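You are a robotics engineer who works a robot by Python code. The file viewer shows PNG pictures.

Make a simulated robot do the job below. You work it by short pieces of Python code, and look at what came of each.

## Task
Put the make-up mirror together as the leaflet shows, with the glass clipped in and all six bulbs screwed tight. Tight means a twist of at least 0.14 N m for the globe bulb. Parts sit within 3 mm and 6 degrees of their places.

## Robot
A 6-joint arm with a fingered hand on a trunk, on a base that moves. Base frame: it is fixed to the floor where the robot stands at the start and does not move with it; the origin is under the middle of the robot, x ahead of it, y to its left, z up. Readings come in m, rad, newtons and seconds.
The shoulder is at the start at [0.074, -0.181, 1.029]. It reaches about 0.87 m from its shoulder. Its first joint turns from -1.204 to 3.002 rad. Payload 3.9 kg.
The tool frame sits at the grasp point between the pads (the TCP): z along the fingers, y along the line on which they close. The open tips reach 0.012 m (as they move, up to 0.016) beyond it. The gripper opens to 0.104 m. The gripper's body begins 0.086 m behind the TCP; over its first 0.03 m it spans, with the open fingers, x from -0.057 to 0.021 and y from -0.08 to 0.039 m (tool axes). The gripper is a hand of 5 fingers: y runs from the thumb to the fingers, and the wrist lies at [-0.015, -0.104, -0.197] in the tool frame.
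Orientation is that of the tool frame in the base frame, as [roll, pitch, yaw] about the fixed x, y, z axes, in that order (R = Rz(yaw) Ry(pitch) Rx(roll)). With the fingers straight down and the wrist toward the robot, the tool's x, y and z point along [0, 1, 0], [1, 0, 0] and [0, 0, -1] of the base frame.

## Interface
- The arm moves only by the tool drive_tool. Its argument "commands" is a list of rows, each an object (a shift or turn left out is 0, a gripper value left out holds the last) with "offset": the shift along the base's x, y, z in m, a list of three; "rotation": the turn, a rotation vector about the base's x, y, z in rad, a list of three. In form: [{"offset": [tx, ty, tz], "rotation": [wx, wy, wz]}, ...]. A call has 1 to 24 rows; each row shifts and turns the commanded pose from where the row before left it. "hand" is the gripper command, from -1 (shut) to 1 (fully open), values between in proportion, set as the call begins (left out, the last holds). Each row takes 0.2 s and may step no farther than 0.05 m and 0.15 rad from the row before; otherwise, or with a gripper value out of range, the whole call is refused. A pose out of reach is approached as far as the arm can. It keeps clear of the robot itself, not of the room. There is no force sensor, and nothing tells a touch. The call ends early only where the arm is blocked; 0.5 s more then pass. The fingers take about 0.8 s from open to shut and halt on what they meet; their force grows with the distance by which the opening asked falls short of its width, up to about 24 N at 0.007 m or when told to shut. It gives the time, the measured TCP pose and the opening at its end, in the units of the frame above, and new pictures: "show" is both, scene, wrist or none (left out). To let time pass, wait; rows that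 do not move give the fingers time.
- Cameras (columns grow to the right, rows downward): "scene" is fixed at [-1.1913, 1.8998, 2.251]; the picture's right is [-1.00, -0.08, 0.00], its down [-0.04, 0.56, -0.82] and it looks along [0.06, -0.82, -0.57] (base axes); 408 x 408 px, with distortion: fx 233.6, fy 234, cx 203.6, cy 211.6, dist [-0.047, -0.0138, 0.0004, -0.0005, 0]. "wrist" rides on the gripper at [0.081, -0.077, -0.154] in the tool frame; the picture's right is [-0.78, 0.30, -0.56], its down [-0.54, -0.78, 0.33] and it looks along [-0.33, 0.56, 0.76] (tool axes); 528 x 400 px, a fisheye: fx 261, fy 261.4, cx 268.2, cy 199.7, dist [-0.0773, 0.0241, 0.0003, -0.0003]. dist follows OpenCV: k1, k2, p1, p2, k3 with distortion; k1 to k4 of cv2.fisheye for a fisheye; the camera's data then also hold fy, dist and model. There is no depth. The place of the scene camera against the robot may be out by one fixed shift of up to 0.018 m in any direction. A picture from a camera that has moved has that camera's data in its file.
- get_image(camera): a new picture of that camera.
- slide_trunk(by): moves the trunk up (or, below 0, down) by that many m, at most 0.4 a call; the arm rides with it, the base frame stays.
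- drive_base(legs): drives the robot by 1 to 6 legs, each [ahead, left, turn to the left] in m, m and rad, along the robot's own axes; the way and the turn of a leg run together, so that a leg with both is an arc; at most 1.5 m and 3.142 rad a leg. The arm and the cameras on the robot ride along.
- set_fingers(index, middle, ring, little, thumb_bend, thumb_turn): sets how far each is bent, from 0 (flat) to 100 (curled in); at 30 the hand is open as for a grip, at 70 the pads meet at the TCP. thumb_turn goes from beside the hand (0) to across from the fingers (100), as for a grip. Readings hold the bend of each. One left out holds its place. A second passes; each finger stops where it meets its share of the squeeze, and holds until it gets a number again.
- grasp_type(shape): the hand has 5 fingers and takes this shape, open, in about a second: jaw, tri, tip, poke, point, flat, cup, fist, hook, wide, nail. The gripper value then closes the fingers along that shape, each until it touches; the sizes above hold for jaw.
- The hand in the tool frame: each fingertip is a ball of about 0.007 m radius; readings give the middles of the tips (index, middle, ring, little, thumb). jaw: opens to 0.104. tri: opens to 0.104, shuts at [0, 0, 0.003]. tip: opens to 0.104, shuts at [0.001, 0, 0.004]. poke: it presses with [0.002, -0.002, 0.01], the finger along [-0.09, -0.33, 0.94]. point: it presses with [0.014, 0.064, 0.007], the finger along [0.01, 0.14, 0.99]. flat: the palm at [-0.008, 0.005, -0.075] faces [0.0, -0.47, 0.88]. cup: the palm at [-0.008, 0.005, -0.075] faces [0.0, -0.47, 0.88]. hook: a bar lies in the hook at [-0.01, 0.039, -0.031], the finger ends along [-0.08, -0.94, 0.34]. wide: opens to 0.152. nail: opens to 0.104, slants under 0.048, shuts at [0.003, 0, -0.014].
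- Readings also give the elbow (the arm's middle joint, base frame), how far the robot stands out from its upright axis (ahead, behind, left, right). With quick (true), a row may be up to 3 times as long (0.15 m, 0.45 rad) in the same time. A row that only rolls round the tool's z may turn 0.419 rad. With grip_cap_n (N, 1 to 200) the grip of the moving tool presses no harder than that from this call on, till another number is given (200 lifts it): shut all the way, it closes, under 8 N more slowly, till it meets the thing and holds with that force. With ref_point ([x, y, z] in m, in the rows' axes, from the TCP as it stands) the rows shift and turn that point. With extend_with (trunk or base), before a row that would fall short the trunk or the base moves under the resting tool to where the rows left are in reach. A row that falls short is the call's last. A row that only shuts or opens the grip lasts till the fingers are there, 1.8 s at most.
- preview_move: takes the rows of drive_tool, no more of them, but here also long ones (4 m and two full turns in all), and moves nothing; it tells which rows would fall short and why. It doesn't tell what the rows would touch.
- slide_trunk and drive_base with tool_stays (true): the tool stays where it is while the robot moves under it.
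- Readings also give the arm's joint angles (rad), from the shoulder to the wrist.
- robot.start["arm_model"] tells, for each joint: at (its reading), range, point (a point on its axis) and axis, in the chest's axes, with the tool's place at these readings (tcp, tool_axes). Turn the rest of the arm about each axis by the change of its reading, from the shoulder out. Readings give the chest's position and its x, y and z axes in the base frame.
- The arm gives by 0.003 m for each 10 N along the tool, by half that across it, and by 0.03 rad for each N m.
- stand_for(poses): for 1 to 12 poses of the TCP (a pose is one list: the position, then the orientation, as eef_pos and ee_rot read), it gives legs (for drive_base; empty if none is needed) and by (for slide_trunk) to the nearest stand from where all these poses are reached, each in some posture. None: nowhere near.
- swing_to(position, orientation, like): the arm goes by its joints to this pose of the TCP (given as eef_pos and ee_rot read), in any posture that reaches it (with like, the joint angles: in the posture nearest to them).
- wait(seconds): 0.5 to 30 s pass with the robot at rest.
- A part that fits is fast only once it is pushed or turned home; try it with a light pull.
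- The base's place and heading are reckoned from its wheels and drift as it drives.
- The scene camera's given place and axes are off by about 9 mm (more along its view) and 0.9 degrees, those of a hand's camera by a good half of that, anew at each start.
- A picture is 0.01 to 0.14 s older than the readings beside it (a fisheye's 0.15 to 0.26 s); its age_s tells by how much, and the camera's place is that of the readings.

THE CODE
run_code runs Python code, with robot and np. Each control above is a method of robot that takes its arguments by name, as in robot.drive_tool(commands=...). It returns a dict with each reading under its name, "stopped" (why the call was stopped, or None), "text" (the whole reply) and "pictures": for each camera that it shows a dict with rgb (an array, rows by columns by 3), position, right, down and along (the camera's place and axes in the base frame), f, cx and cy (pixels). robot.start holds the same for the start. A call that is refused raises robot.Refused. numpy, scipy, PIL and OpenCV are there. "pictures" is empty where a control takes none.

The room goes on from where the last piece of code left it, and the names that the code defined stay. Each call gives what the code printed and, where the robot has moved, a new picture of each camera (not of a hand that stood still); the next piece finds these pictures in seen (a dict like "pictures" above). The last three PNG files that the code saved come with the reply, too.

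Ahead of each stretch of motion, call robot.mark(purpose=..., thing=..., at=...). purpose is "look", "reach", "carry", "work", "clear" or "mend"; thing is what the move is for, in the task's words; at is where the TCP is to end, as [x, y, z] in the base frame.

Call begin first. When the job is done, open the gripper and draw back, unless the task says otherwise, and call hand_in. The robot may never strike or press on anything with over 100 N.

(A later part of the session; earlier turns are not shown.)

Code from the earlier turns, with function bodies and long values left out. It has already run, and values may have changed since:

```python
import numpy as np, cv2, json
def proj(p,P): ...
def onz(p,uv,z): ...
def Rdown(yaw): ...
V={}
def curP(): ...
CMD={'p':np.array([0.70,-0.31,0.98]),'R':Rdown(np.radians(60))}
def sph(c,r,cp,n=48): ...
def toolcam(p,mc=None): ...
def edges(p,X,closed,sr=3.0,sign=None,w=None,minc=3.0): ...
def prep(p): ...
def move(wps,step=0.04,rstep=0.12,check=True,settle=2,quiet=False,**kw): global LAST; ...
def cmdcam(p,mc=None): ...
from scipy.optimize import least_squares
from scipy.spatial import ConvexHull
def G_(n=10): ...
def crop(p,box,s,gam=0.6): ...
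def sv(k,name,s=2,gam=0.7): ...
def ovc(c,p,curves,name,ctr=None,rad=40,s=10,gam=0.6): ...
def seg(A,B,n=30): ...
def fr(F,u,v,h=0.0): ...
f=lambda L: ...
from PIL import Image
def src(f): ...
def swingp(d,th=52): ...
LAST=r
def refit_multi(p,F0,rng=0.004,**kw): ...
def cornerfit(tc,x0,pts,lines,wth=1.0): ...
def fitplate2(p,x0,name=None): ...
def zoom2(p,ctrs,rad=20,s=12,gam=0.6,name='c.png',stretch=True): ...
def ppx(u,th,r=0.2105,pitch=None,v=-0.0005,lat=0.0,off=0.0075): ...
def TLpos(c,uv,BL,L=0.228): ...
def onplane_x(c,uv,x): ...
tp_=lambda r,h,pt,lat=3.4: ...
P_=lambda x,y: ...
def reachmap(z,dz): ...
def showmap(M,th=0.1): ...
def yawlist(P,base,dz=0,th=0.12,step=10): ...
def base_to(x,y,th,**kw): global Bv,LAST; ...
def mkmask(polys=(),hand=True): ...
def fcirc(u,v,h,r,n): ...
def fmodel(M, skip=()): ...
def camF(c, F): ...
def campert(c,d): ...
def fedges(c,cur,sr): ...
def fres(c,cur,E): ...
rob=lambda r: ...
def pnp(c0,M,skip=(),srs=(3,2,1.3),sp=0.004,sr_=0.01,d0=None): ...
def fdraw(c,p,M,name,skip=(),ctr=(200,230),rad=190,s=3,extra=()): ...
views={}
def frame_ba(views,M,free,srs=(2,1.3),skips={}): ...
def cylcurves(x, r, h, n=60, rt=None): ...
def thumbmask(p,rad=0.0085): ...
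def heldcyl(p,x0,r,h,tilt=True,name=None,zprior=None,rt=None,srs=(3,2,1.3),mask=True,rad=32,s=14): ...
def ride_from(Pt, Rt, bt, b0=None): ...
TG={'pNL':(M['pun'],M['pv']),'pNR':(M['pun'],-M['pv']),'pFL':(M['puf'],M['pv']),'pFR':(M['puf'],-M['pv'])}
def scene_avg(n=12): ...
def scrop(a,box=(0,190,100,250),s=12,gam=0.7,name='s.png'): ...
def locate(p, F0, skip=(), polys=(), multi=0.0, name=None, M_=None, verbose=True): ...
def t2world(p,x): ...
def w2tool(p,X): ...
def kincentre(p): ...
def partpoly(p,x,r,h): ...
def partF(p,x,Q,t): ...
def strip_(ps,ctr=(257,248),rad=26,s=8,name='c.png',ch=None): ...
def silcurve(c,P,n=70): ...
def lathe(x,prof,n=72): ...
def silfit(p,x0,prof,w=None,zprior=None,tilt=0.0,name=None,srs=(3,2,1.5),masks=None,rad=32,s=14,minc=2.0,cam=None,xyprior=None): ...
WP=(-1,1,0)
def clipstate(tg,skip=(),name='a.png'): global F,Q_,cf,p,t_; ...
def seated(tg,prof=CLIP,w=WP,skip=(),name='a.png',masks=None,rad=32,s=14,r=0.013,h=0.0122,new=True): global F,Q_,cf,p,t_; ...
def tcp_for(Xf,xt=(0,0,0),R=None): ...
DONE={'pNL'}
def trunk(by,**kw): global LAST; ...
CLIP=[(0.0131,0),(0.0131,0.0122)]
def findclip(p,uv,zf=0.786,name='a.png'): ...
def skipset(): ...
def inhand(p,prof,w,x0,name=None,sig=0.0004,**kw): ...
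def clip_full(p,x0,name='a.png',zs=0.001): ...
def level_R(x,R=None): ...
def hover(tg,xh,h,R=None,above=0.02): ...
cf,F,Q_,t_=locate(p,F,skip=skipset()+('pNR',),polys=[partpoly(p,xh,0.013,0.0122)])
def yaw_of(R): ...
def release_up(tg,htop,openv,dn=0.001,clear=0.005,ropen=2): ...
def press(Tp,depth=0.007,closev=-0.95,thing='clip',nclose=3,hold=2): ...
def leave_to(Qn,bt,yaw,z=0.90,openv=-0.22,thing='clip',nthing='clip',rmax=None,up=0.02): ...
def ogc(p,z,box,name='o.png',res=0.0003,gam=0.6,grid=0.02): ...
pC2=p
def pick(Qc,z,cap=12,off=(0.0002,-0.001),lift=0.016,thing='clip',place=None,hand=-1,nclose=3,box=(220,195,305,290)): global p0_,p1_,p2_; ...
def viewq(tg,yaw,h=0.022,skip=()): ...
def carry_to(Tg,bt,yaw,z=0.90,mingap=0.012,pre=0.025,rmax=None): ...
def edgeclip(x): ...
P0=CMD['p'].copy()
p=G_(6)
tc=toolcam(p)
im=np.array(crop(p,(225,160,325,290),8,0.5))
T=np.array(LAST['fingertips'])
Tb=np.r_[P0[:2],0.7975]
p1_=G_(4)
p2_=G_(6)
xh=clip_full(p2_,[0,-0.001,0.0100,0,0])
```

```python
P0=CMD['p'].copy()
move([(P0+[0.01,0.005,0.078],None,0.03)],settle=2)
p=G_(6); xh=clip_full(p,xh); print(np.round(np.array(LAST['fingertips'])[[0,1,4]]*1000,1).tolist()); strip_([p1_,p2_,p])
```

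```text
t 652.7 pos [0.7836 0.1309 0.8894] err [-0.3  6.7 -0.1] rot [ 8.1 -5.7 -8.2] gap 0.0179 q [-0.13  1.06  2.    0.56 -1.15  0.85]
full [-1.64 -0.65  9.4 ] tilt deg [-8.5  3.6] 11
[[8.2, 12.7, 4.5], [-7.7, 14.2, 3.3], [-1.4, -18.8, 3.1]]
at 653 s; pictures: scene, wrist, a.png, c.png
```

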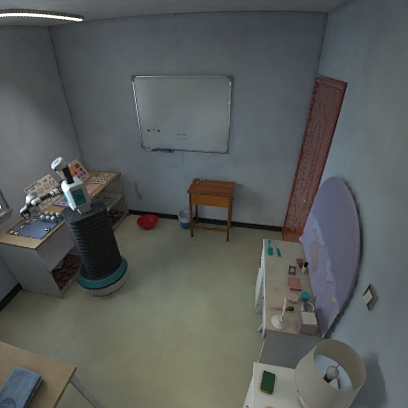

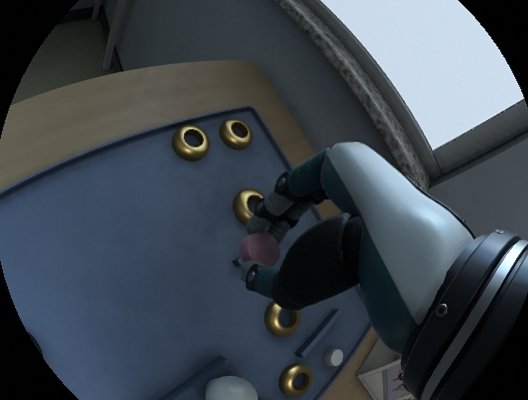

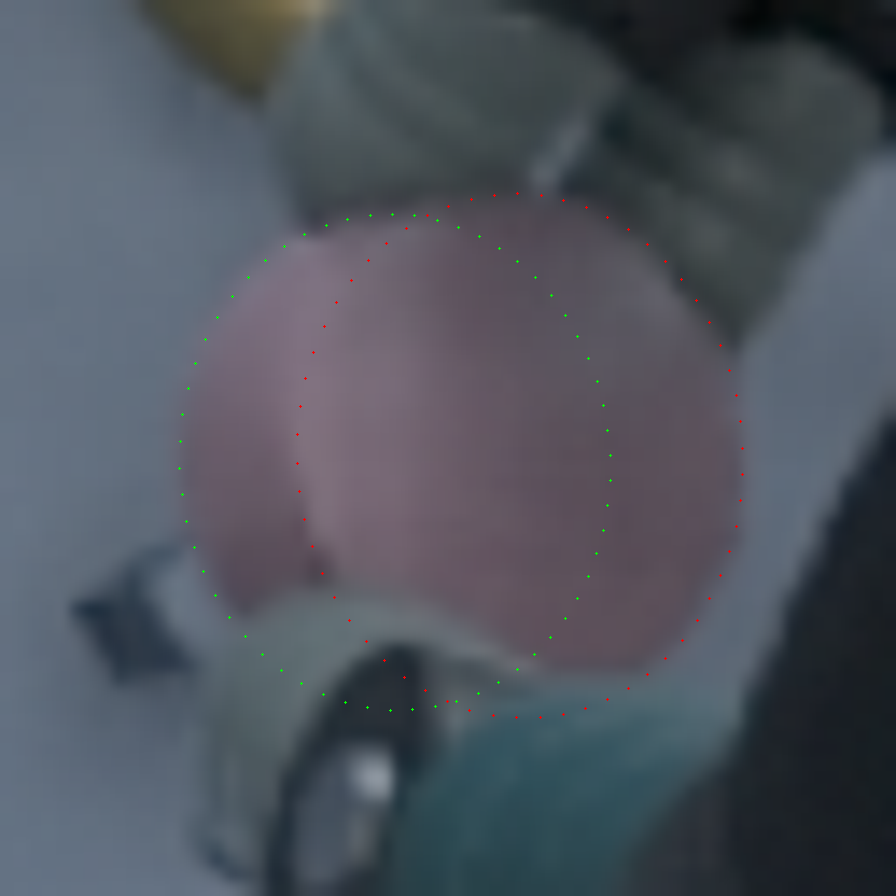

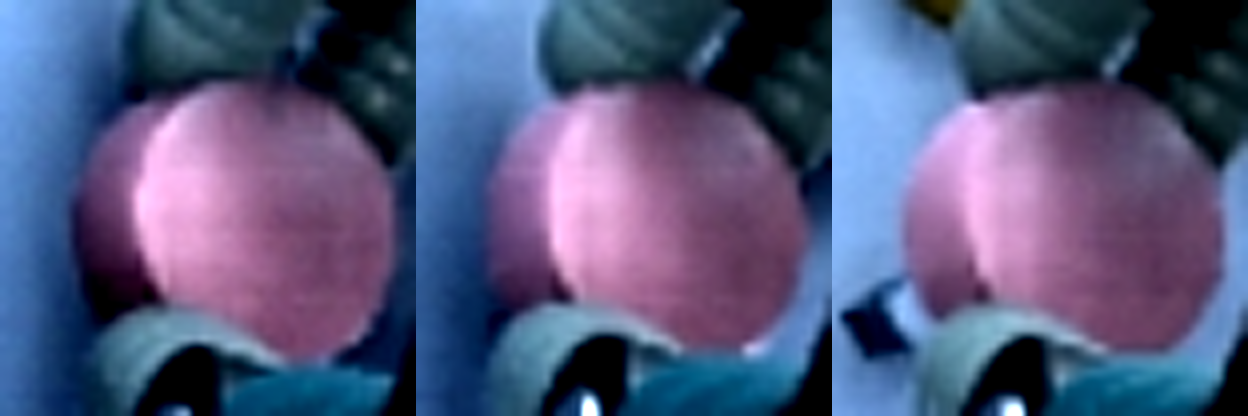

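```python
robot.mark(purpose='carry',thing='clip',at=list(fr(F,*TG['pFL'],0.011)))
pp=p
base_to(0.125,0.0,0.22)
p=G_(8); xh=clip_full(p,xh); print(np.round(np.array(LAST['fingertips'])[[0,1,4]]*1000,1).tolist()); strip_([p2_,pp,p])
cf,F,Q_,t_=locate(p,F,skip=skipset(),multi=0.01,polys=[partpoly(p,xh,0.013,0.0122)])
```

```text
t 655.1 stopped None pos [ 0.6613 -0.3499  0.8887] rot [ 3.134 -0.005  1.423] gap 0.0179 q [-0.12  1.05  0.    2.    0.56 -1.15  0.84] bend [67.0, 65.0, 100.0, 100.0, 62.0, 100.0]
base [0.1258, -0.002, 0.239] [0.489, 0.323, 0.284, 0.55]
ridden cmd - reading [-0.9 -3.   0.8] [-3.9  8.2 16.1] None
full [-2.27 -0.6  10.1 ] tilt deg [-5.5  0.8] 12
[[8.2, 12.7, 4.5], [-7.7, 14.2, 3.3], [-1.4, -18.8, 3.1]]
locate med 0.08 327 350 F [ 0.6113 -0.3854  0.8063] -9.05 tilt mrad [5.5 4.4] TCP in frame [43.  39.4 83.2]
at 655 s; pictures: scene, wrist, a.png, c.png
```

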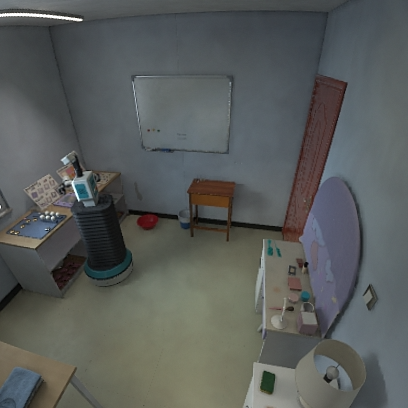

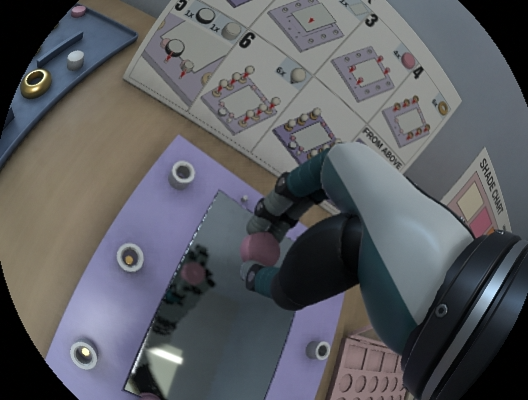

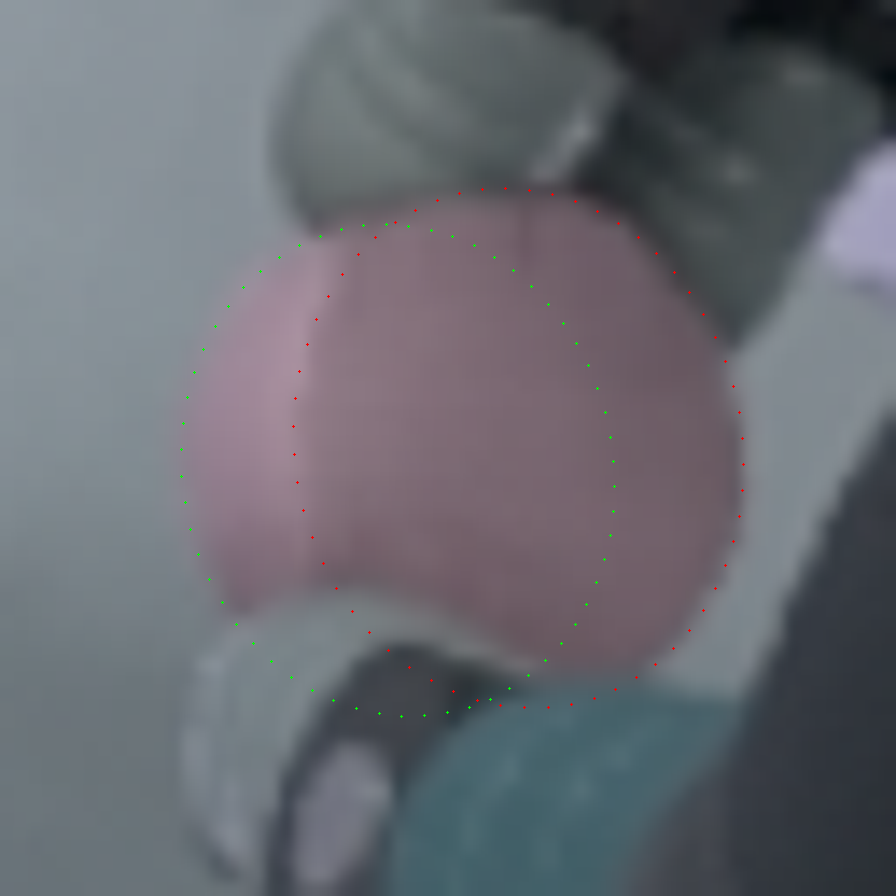

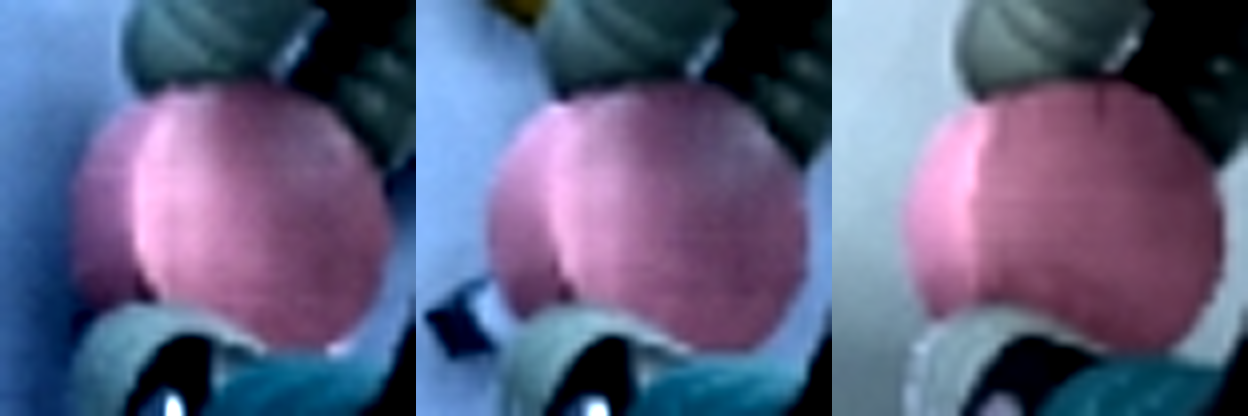

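```python
def tipmasks(p,rad=0.0078):
    tc=toolcam(p); o=[thumbmask(p,0.009)]
    for i in (0,1):
        T=np.array(p['tips'][i]); pts=np.vstack([proj(tc,sph(T+np.array(d),r_,tc['position'],24)) for d,r_ in (((0,0,0),rad),((0,0.009,-0.018),0.009))]); o.append(pts[ConvexHull(pts).vertices])
    return o
def clip_full(p,x0,name='a.png',zs=0.001,ts=0.05,kin=None,masks=True):
    tc=prep(toolcam(p)); tc['mask']=mkmask(tipmasks(p) if masks else [thumbmask(p)],hand=False); x=np.array(x0,float); r,h=0.0131,0.0122; kc=kincentre(p)
    for sr in (3,2,1.5):
        S=silcurve(tc,lathe(x,CLIP)); i,e,n,st=edges(tc,S,True,sr,w=WP,minc=2)
        t,b=cylcurves(x,r,h,rt=0.0128); v=tc['position'][:2]-x[:2]; vis=((t[:,:2]-x[:2])@v)>0.45*r*np.linalg.norm(v)
        i2,e2,n2,st2=edges(tc,t,True,sr,minc=2.5); m=vis[i2]; i2,e2,n2=i2[m],e2[m],n2[m]
        def f(x):
            uv=proj(tc,lathe(x,CLIP)); t,b=cylcurves(x,r,h,rt=0.0128); mid=0.5*(t.mean(0)+b.mean(0))
            return np.r_[rob(((uv@n.T).max(0)-np.sum(e*n,1))/0.3),rob(np.sum((proj(tc,t[i2])-e2)*n2,1)/0.3),x[3:5]/ts,(x[2]-x0[2])/zs,[] if kin is None else (mid[:2]-kc[:2]-[0.0002,0.0003])/kin]
        x=least_squares(f,x,x_scale=[0.001]*3+[0.02]*2).x
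    if name:
        cv=list(cylcurves(x,r,h)); im=ovc(tc,p,cv,None,rad=32,s=14,gam=0.6); u,v=proj(tc,np.vstack(cv)).mean(0).astype(int)
        for a in np.vstack([e,e2]): cv2.circle(im,(int((a[0]-u+32+0.5)*14),int((a[1]-v+32+0.5)*14)),2,(0,0,255),-1)
        Image.fromarray(im).save(name)
    print('full',np.round(x[:3]*1000,2),'tilt deg',np.round(np.degrees(x[3:5]),1),len(i),len(i2),'kin',np.round(kc*1000,1)); return x
for q in (V[269],p1_,p2_,pp,p): x=clip_full(q,[-0.001,-0.001,0.0095,0,0])
x=clip_full(p,[-0.001,-0.001,0.0095,0,0],kin=0.0005)
```

```text
full [-0.58 -0.89  9.91] tilt deg [-3.7 -6.6] 26 13 kin [ 0.9 -1.4 18.9]
full [-2.33 -0.72  9.46] tilt deg [-3.7 -2.4] 22 11 kin [-2.8 -2.6 17.5]
full [-1.64 -1.14  9.06] tilt deg [-3.4 -2. ] 22 12 kin [-1.2 -2.3 17.7]
full [-1.98 -0.87  9.43] tilt deg [-3.  -2.2] 22 9 kin [-1.2 -1.7 17.1]
full [-2.22 -0.92  9.81] tilt deg [-2.6 -0. ] 22 10 kin [-1.2 -1.7 17.1]
full [-1.89 -1.23  9.19] tilt deg [-2.4  0.1] 22 10 kin [-1.2 -1.7 17.1]
at 655 s; pictures: a.png
```

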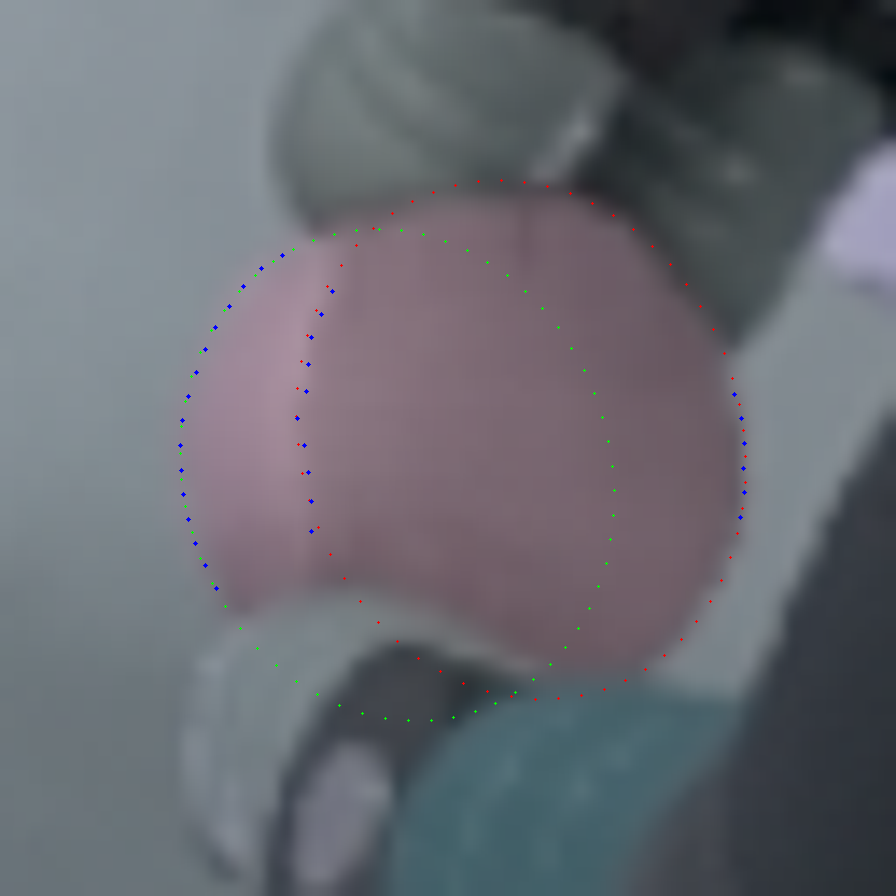

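```python
xh=np.array([-0.0018,-0.00125,0.0092,np.radians(-1),0])
hover(TG['pFL'],xh,0.011,above=0.018)
def aim(tg,sk):
    global p,cf,F,Q_,t_,x
    p=G_(10); x=clip_full(p,xh,kin=0.0005); cf,F,Q_,t_=locate(p,F,skip=skipset()+sk,polys=[partpoly(p,xh,0.013,0.0122)])
    print(np.round((partF(p,x,Q_,t_)-np.r_[tg,0])*1000,2),np.round((partF(p,xh,Q_,t_)-np.r_[tg,0])*1000,2))
aim(TG['pFL'],('pFL',))
```

```text
t 657.8 pos [ 0.7406 -0.3591  0.8237] err [ 0.3  1.9 -2.4] rot [ -0.2  -8.8 -14.1] gap 0.0179 q [ 0.3   0.62  1.51  0.39 -1.18  0.36]
full [-1.84 -1.44  8.79] tilt deg [-1.5  1.7] 21 7 kin [-1.1 -1.7 17.1]
locate med 0.09 214 236 F [ 0.6118 -0.3868  0.8079] -9.1 tilt mrad [ 4.7 -0. ] TCP in frame [122.7  45.8  18.2]
[-1.15  1.91  9.45] [-0.97  1.95  9.03]
at 658 s; pictures: scene, wrist, a.png
```

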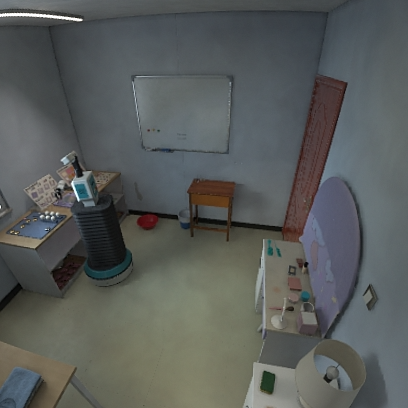

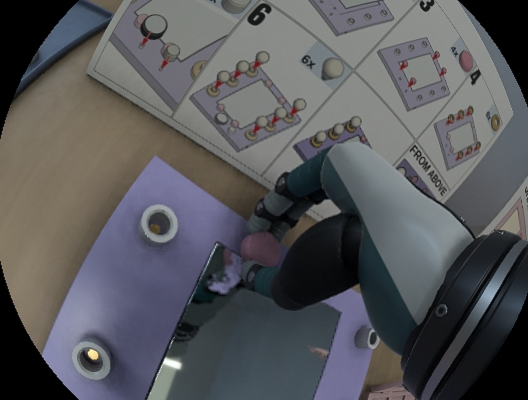

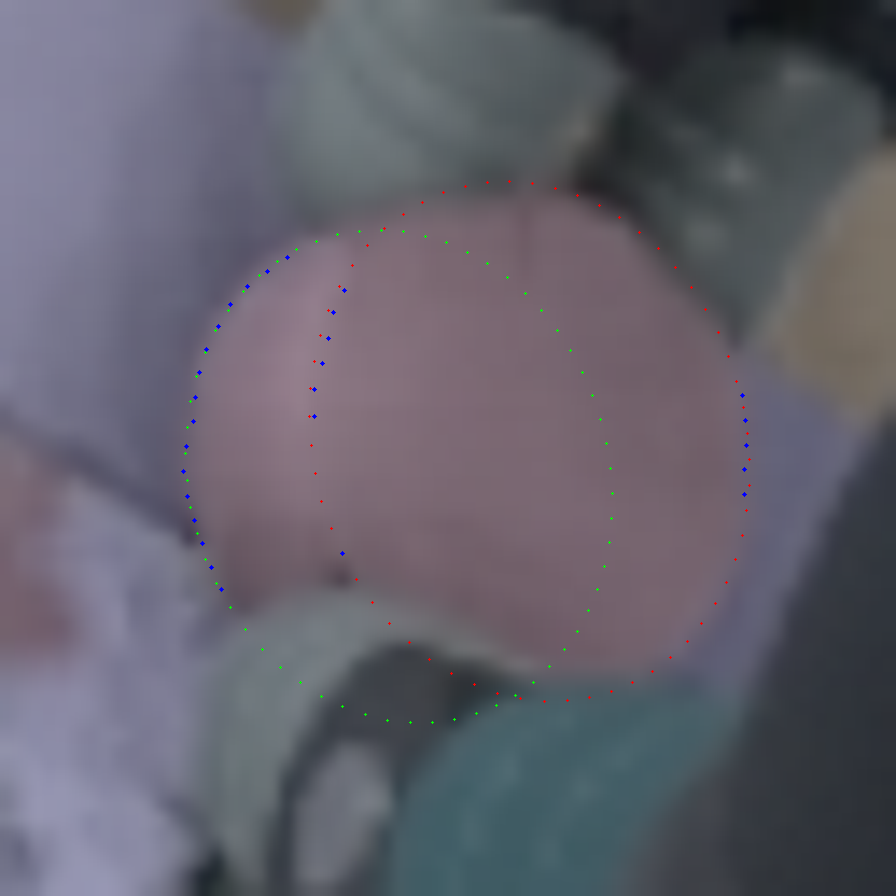

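```python
def bias(R=None,b=0.00045):
    R=CMD['R'] if R is None else R; v=Q_.T@(R@np.array([0.081,-0.077,0])); return np.r_[b*v[:2]/np.linalg.norm(v[:2]),0]
def insert(tg,xh,h0,h1,R=None,step=0.0025,b=0.00045):
    R=CMD['R'] if R is None else R; T0=tcp_for(np.r_[tg,0]+bias(R,b),xh[:3],R)
    move([(T0+[0,0,h0],R,0.003),(T0+[0,0,h0],R),(T0+[0,0,h1],R,step)],settle=3); return T0
xh=np.array([-0.0018,-0.00135,0.0090,0,0])
z0=F[2]; T0=insert(TG['pFL'],xh,0.009,0.0028); aim(TG['pFL'],('pFL',)); print('deflection',(z0-F[2])*1000)
```

```text
t 659.4 pos [ 0.7423 -0.3592  0.8191] err [ 1.5  3.5 -0.6] rot [  0.7  -9.9 -14.1] gap 0.0178 q [ 0.3   0.62  1.49  0.39 -1.17  0.36]
full [-1.98 -1.22  8.4 ] tilt deg [-1.8  2.7] 22 7 kin [-2.7 -2.4 17.2]
locate med 0.13 206 229 F [ 0.6124 -0.3864  0.8053] -9.12 tilt mrad [ 7.2 -0. ] TCP in frame [122.9  43.8  14.4]
[-0.71 -0.29  6.03] [-0.86 -0.12  5.43]
deflection 2.6395303737597464
at 659 s; pictures: scene, wrist, a.png
```

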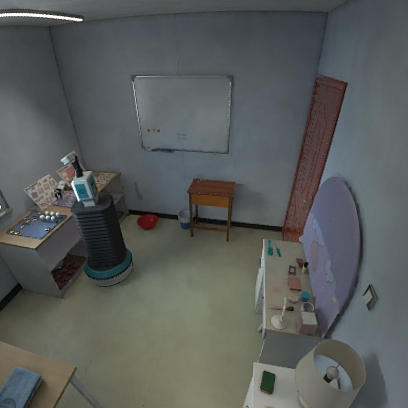

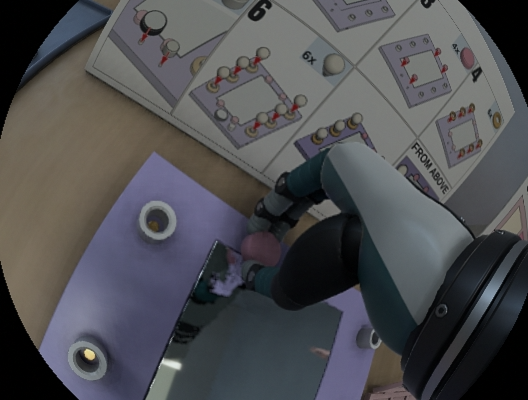

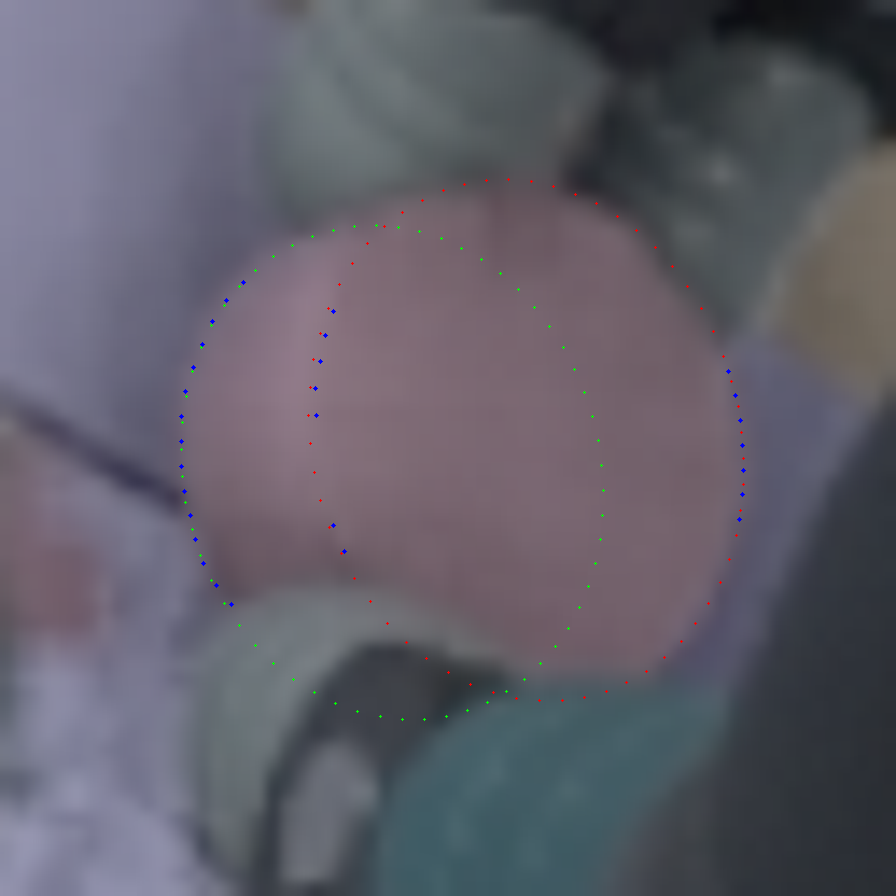

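```python
P0=CMD['p'].copy(); du=Q_@np.array([0.0011,0.0001,0])
move([(P0+[0,0,0.0016],None),(P0+du+[0,0,0.0016],None,0.0006),(P0+du+[0,0,0.0016],None),(P0+du+[0,0,0.0003],None)],settle=3)
aim(TG['pFL'],('pFL',)); print('deflection',(z0-F[2])*1000)
```

```text
t 661.1 pos [ 0.743  -0.3597  0.8198] err [ 1.1  3.1 -0.2] rot [ -2.9  -6.4 -15.1] gap 0.0176 q [ 0.31  0.62  1.49  0.39 -1.17  0.35]
full [-2.46 -0.93  8.93] tilt deg [-1.  3.] 20 8 kin [-2.9 -1.5 17.1]
locate med 0.16 208 229 F [ 0.6126 -0.3864  0.8057] -9.08 tilt mrad [ 7.3 -0.3] TCP in frame [123.8  43.7  14.3]
[ 0.49 -0.88  5.35] [ 0.05 -0.23  5.28]
deflection 2.1954669093379175
at 661 s; pictures: scene, wrist, a.png
```

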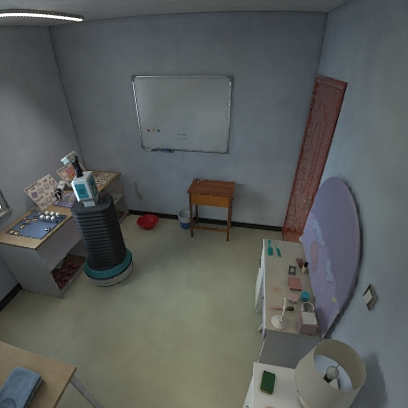

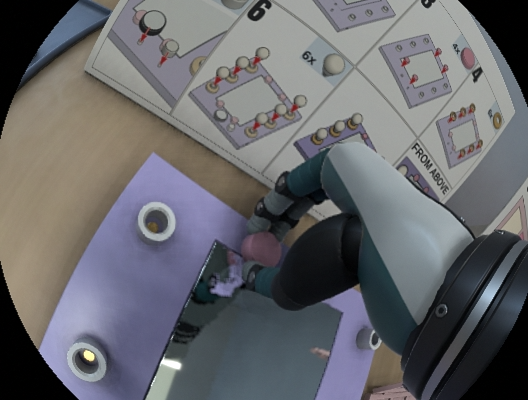

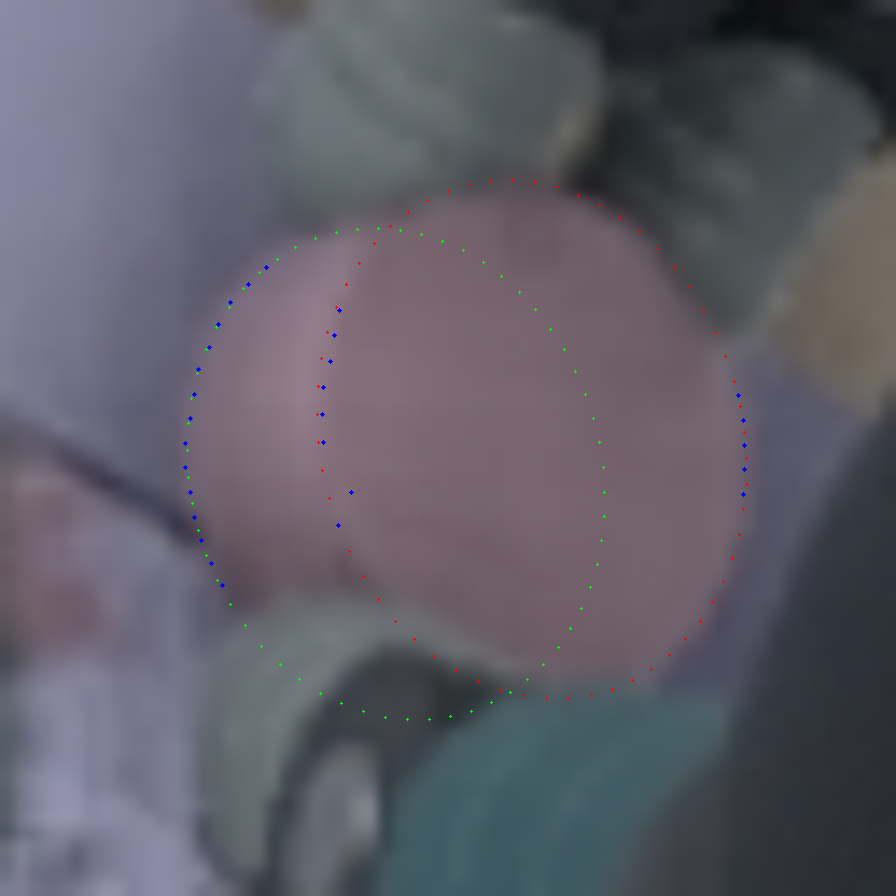

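```python
pBlk=p; Fblk=(F.copy(),Q_.copy(),t_.copy())
def pinfit(items,x0,name=None,fixh=False):
    def cur(x): return [('p',fcirc(x[0],x[1],x[2],x[3],24),True,'t'),('p',fcirc(x[0],x[1],0,x[4],24),True,'b')]
    x=np.array(x0,float)
    for sr in (2,1.3):
        E=[fedges(c,cur(x),sr) for c in items]
        s=least_squares(lambda x: np.concatenate([rob(fres(c,cur(x),e)/0.25) for c,e in zip(items,E)]+[[(x[2]-x0[2])/(1e-5 if fixh else 0.001)]]),x,x_scale=0.001); x=s.x
    if name: Image.fromarray(np.hstack([ovc(c,c,[a[1] for a in cur(x)],None,rad=14,s=14) for c in items])).save(name)
    return np.round(x*1000,2)
ks=[k for k in sorted(V) if k>=262 and V[k]['cp'][1]<-0.2 and V[k]['cp'][2]>0.87]; print(ks)
cams={}
for k in ks:
    cams[k]=locate(V[k],F,skip=('pNL','pNR'),multi=0.01,polys=[partpoly(V[k],xh,0.013,0.0122)])[0]
cams[256]=campert(*views[256])
for k,c in cams.items(): print(k,pinfit([c],[0.1223,0.042,0.007,0.0026,0.0026],fixh=True),pinfit([c],[0.1223,-0.042,0.007,0.0026,0.0026],fixh=True) if not c['mask'][tuple(proj(c,[0.1223,-0.042,0.005])[0][::-1].astype(int))] else None)
print(pinfit([cams[ks[-1]],cams[ks[0]],cams[256]],[0.1223,0.042,0.007,0.0026,0.0026],name='c.png'))
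```

```text
[263, 268, 281, 298]
locate med 0.08 433 457 F [ 0.6149 -0.3856  0.8061] -9.55 tilt mrad [-0.6  0.4] TCP in frame [-126.2   21.5   98.9]
locate med 0.07 382 405 F [ 0.6131 -0.3859  0.8073] -9.29 tilt mrad [ 1.2 -0.2] TCP in frame [-119.1   43.    92.7]
locate med 0.09 460 495 F [ 0.6131 -0.3834  0.8064] -9.35 tilt mrad [ 1.7 -2.3] TCP in frame [-104.   -28.    93.6]
locate med 0.08 325 350 F [ 0.6113 -0.3853  0.8063] -9.05 tilt mrad [5.5 4.4] TCP in frame [43.  39.3 83.2]
263 [121.81  42.     7.     1.95   2.  ] [120.33 -40.19   7.     0.13   0.38]
268 [121.42  42.24   7.     1.57   1.97] [119.87 -39.84   7.     0.18   0.33]
281 [122.5   41.78   7.     2.33   2.64] [122.46 -41.63   7.     2.25   2.13]
298 [122.38  42.55   7.     2.63   2.57] None
256 [121.88  41.99   7.     2.18   2.4 ] [121.68 -41.1    7.     2.17   1.7 ]
[122.29  42.29   7.24   2.68   2.48]
at 661 s; pictures: c.png
```

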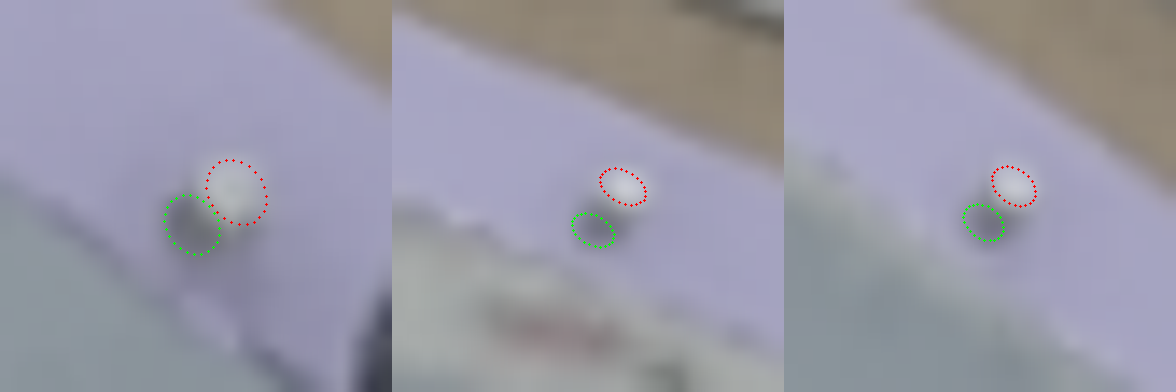

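```python
P0=CMD['p'].copy(); dv_=Q_@np.array([-0.0001,0.0011,0])
move([(P0+[0,0,0.0035],None),(P0+dv_+[0,0,0.0035],None),(P0+dv_+[0,0,0.0035],None),(P0+dv_+[0,0,0.0],None,0.0018)],settle=3)
aim(TG['pFL'],('pFL',)); print('deflection',(z0-F[2])*1000)
```

```text
t 662.8 pos [ 0.7429 -0.3601  0.8186] err [ 1.   1.6 -1.4] rot [ -2.9  -6.4 -15.1] gap 0.0174 q [ 0.31  0.61  1.49  0.39 -1.17  0.35]
full [-2.23 -1.08  8.71] tilt deg [-1.9  3. ] 20 9 kin [-2.6 -1.5 17.2]
locate med 0.1 209 231 F [ 0.6122 -0.3859  0.8056] -9.08 tilt mrad [ 7.4 -0.8] TCP in frame [124.2  44.4  14.4]
[0.77 0.11 5.67] [0.48 0.53 5.39]
deflection 2.304223124037774
at 663 s; pictures: scene, wrist, a.png
```

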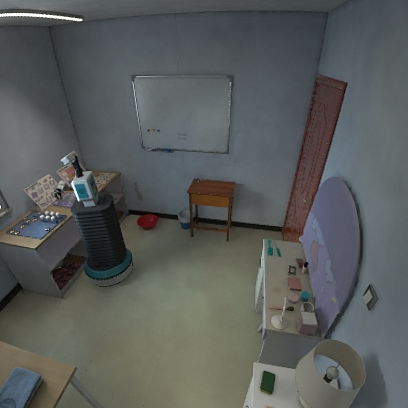

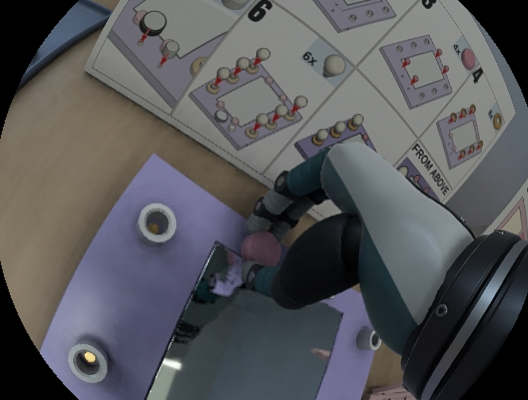

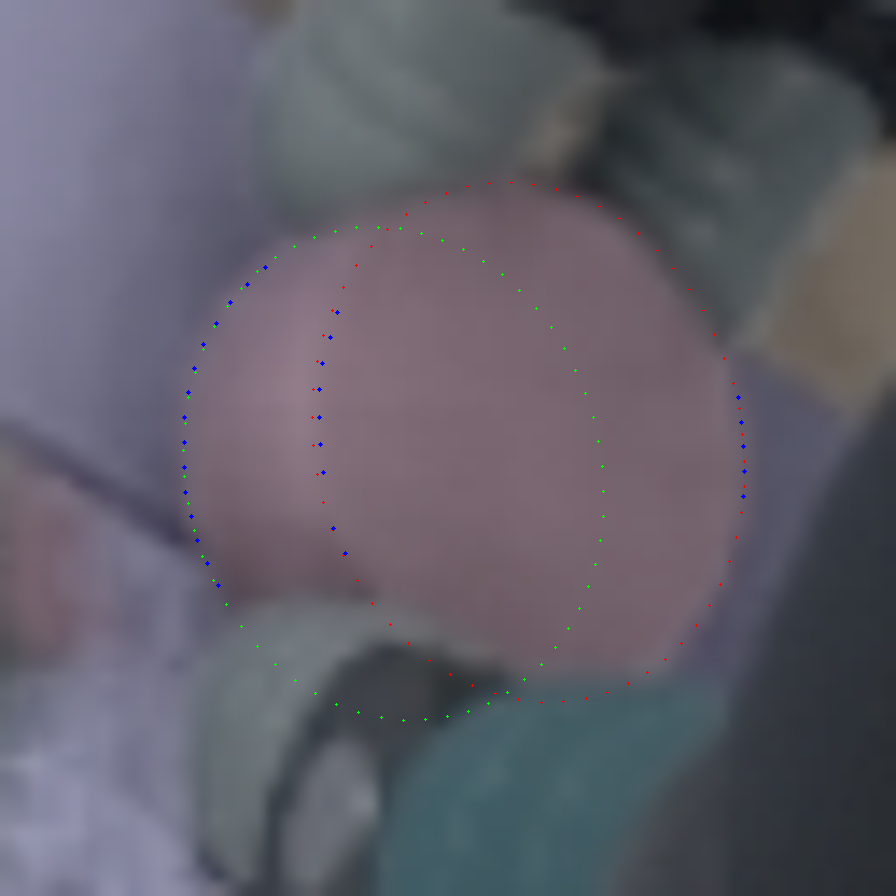

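```python
P0=CMD['p'].copy()
move([(P0-[0,0,0.002],None,0.001)],settle=3)
aim(TG['pFL'],('pFL',)); print('deflection',(z0-F[2])*1000)
```

```text
t 663.9 pos [ 0.7442 -0.3586  0.8159] err [ 2.3  3.1 -2.1] rot [ -2.9  -6.4 -15.1] gap 0.0158 q [ 0.31  0.61  1.48  0.38 -1.17  0.35]
full [-2.78 -1.11  8.79] tilt deg [-0.9 -6.1] 17 8 kin [-1.7 -1.8 16.7]
locate med 0.09 207 223 F [ 0.6122 -0.3861  0.8068] -9.09 tilt mrad [4.9 0.1] TCP in frame [124.2  44.5  11.2]
[ 0.7  -0.31  2.41] [0.44 0.66 2.2 ]
deflection 1.1123126676609862
at 664 s; pictures: scene, wrist, a.png
```

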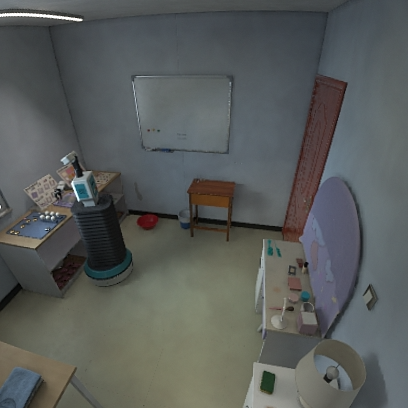

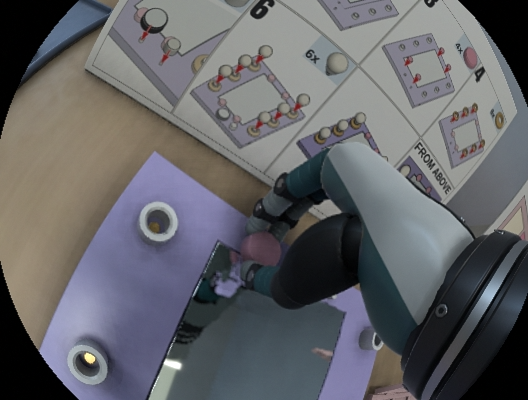

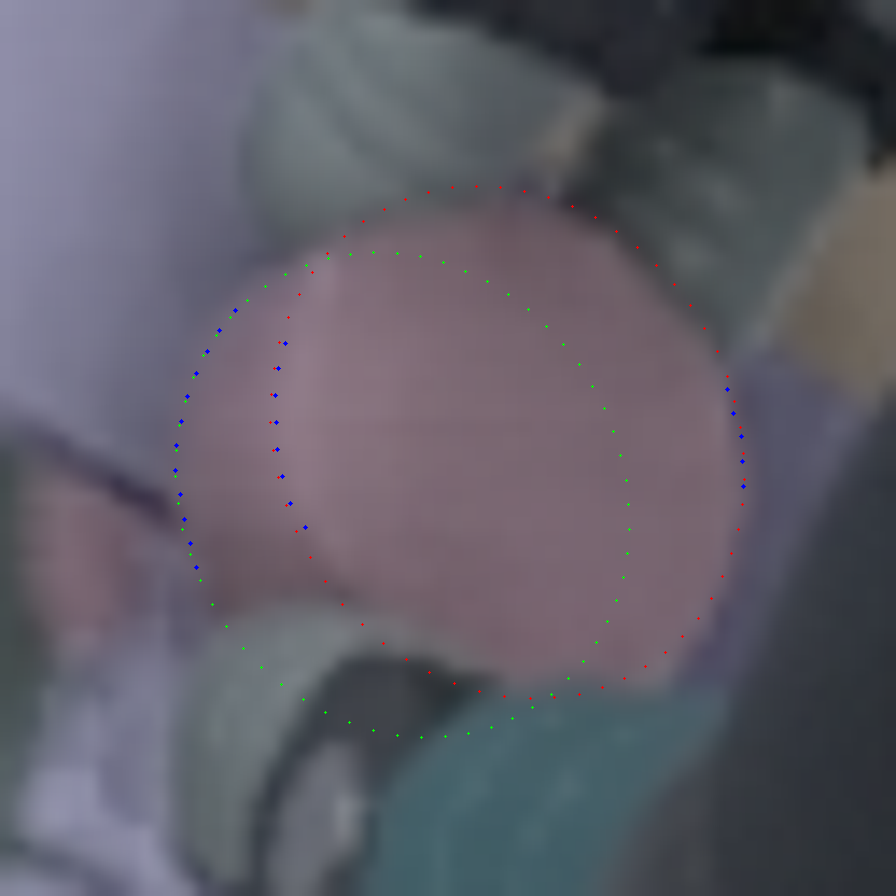

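```python
for q in (V[p['k']-1],p): clip_full(q,xh,zs=0.01,name=None)
Tp=release_up(TG['pFL'],0.0122,-0.3,dn=0.0)
seated(TG['pFL'],skip=skipset()+('pFL',))
```

```text
full [-2.04 -1.41  8.26] tilt deg [-1.  3.] 20 8 kin [-2.6 -1.5 17.2]
full [-3.3  -0.36 10.05] tilt deg [-1.4 -6.1] 18 8 kin [-1.7 -1.8 16.7]
t 666.5 pos [ 0.7389 -0.3608  0.8317] err [ 0.2  3.  -2.8] rot [  1.5  -3.8 -16. ] gap 0.036 q [ 0.28  0.65  1.55  0.41 -1.18  0.39]
locate med 0.09 221 242 F [ 0.6127 -0.386   0.8076] -9.09 tilt mrad [ 2.6 -0.2] TCP in frame [120.8  41.9  26.9]
if down: off [-0.27  0.34  0.01] 0.12  if centred: [ 0.01  0.03 -0.56] 0.12
at 667 s; pictures: scene, wrist, a.png
```

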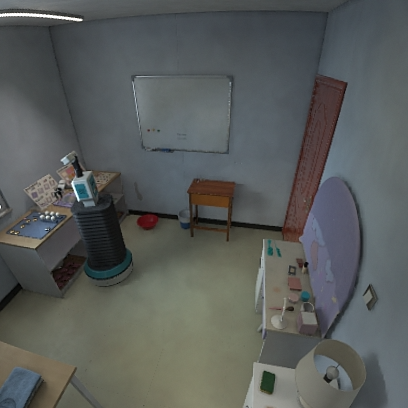

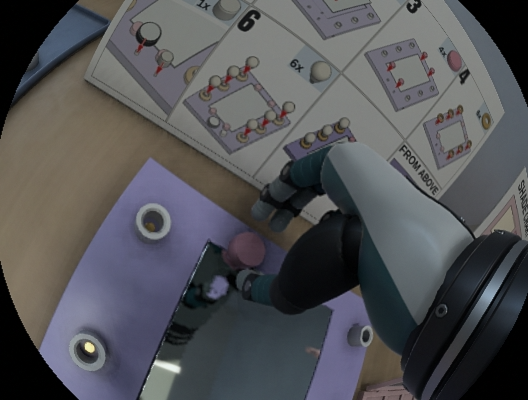

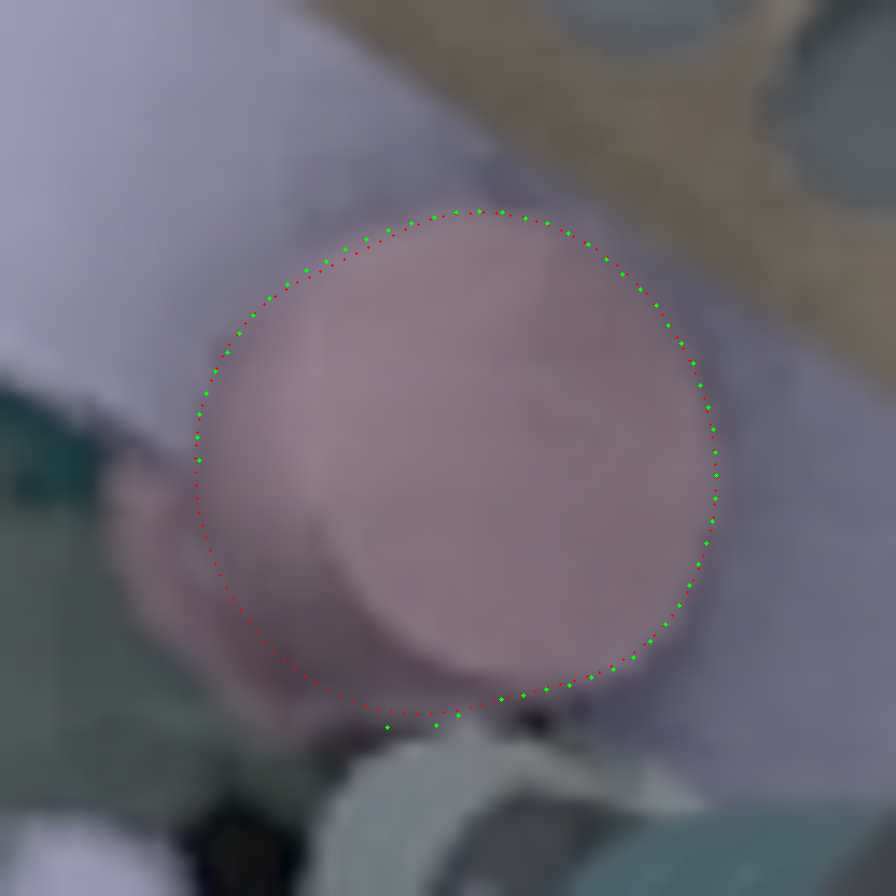

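```python
Tp=tcp_for(np.r_[TG['pFL'],0.0122],(0,0.001,0.0105))
press(Tp,depth=0.0075); print('reading z - cmd',curP()[2]-CMD['p'][2]); DONE.add('pFL')
QD=findclip(pC2,(287,365),zf=0.7878)
cc=cmdcam(pC2); print('rim inner top',np.round(onz(cc,[(302,352),(312,395),(246,150)],0.7945),4))
for bt in [(0.13,0.03,0.83),(0.135,0.06,0.8),(0.13,0.02,0.9),(0.128,0.0,0.93)]:
    print(bt,yawlist((QD[0],QD[1],0.796),bt))
ogc(pC2,0.7945,(0.8,1.0,-0.05,0.16),res=0.0003);
```

```text
t 670.1 pos [ 0.7411 -0.3609  0.8272] err [2.  2.8 4.4] rot [  1.2 -12.9 -13. ] gap 0.0036 q [ 0.28  0.64  1.52  0.4  -1.15  0.38]
reading z - cmd 0.004436789059842683
numpy/_core/fromnumeric.py:3860: RuntimeWarning: Mean of empty slice.
  return _methods._mean(a, axis=axis, dtype=dtype,
numpy/_core/_methods.py:144: RuntimeWarning: invalid value encountered in scalar divide
  ret = ret.dtype.type(ret / rcount)
clip [0.9885 0.0117 0.7878] nan free z [0.9885 0.0117 0.7878]
rim inner top [[ 0.9529  0.0232  0.7945]
 [ 0.945  -0.0274  0.7945]
 [ 0.972   0.2157  0.7945]]
(0.13, 0.03, 0.83) []
(0.135, 0.06, 0.8) []
(0.13, 0.02, 0.9) []
(0.128, 0.0, 0.93) []
at 670 s; pictures: scene, wrist, a.png, o.png
```

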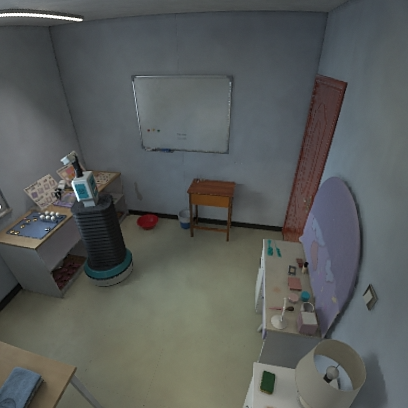

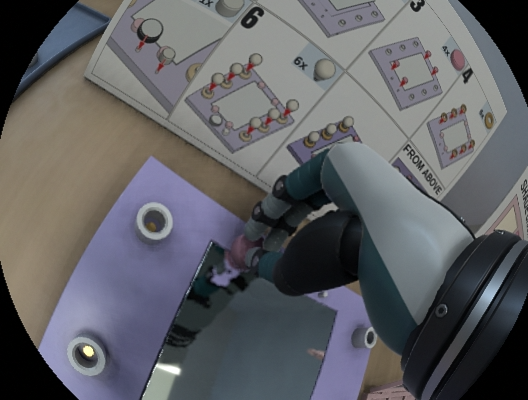

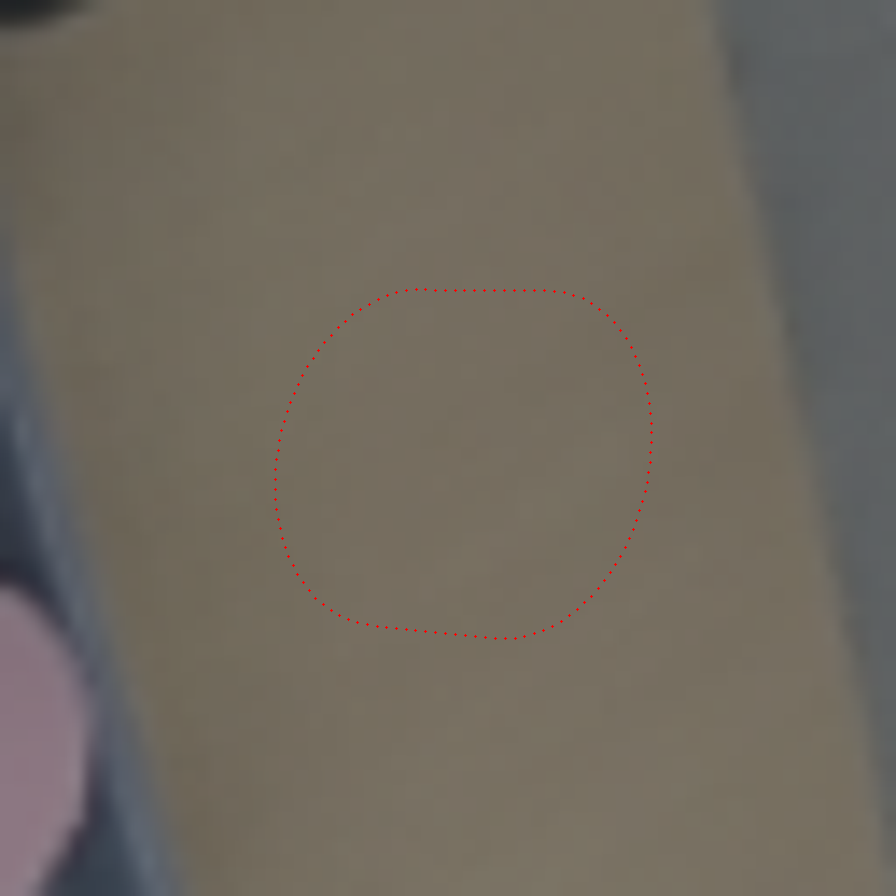

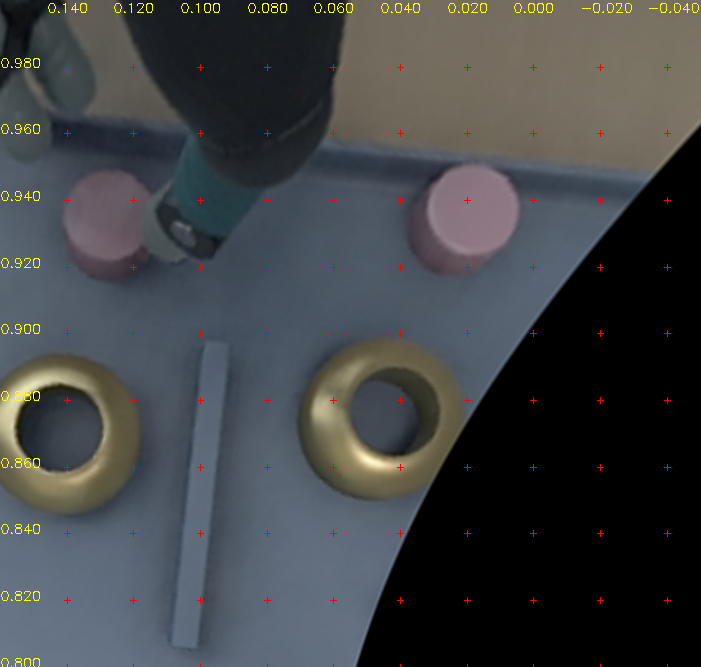

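```python
QD=np.array([0.934,0.021])
for bt in [(0.132,0.04,0.83),(0.132,0.04,0.88),(0.138,0.08,0.8)]:
    print(bt,yawlist((QD[0],QD[1],0.80),bt))
bt=(0.132,0.04,0.84)
leave_to(QD,bt,22,rmax=0.675,openv=-0.35)
move([(np.r_[QD-[0.014,0.0],0.865],Rdown(np.radians(28))),(np.r_[QD-[0.003,0],0.835],Rdown(np.radians(30)))],step=0.04,settle=3)
p=G_(10); sv(p['k'],'w.png'); ogc(p,0.7945,(0.82,1.0,-0.09,0.11),res=0.00025);
```

```text
(0.132, 0.04, 0.83) [(-30, 0.2), (-20, 0.31), (-10, 0.39), (0, 0.44), (10, 0.47), (20, 0.46), (30, 0.41), (40, 0.32), (50, 0.12)]
(0.132, 0.04, 0.88) [(-40, 0.13), (-30, 0.28), (-20, 0.39), (-10, 0.46), (0, 0.51), (10, 0.53), (20, 0.52), (30, 0.48), (40, 0.39), (50, 0.23)]
(0.138, 0.08, 0.8) [(-40, 0.17), (-30, 0.31), (-20, 0.41), (-10, 0.47), (0, 0.51), (10, 0.53), (20, 0.51), (30, 0.46), (40, 0.36), (50, 0.17)]
margins 0.24 0.45 start [ 0.673 -0.397  0.9  ] x max by the leaflet 0.791
t 672.4 pos [ 0.6749 -0.3939  0.9002] err [1.6 2.9 0.2] rot [  3.5 -11.7 -16.8] gap 0.0332 q [-0.18  1.23  1.91  0.64 -1.04  0.96]
t 674.3 stopped None pos [0.8074 0.0131 0.8992] rot [ 3.132 -0.005  1.918] gap 0.0332 q [-0.18  1.22  0.    1.91  0.64 -1.04  0.96] bend [57.0, 57.0, 95.0, 96.0, 57.0, 100.0]
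base [0.1306, 0.04, 0.814] [0.496, 0.319, 0.284, 0.577]
ridden cmd - reading [-2.6 -6.7  0.8] [-8.   7.3 10.8] None
t 676.1 pos [0.9332 0.0275 0.8325] err [ 2.2  6.5 -2.5] rot [  5.9  -4.2 -10.4] gap 0.0332 q [ 0.56  0.72  1.06  0.64 -1.03 -0.03]
at 676 s; pictures: scene, wrist, w.png, o.png
```

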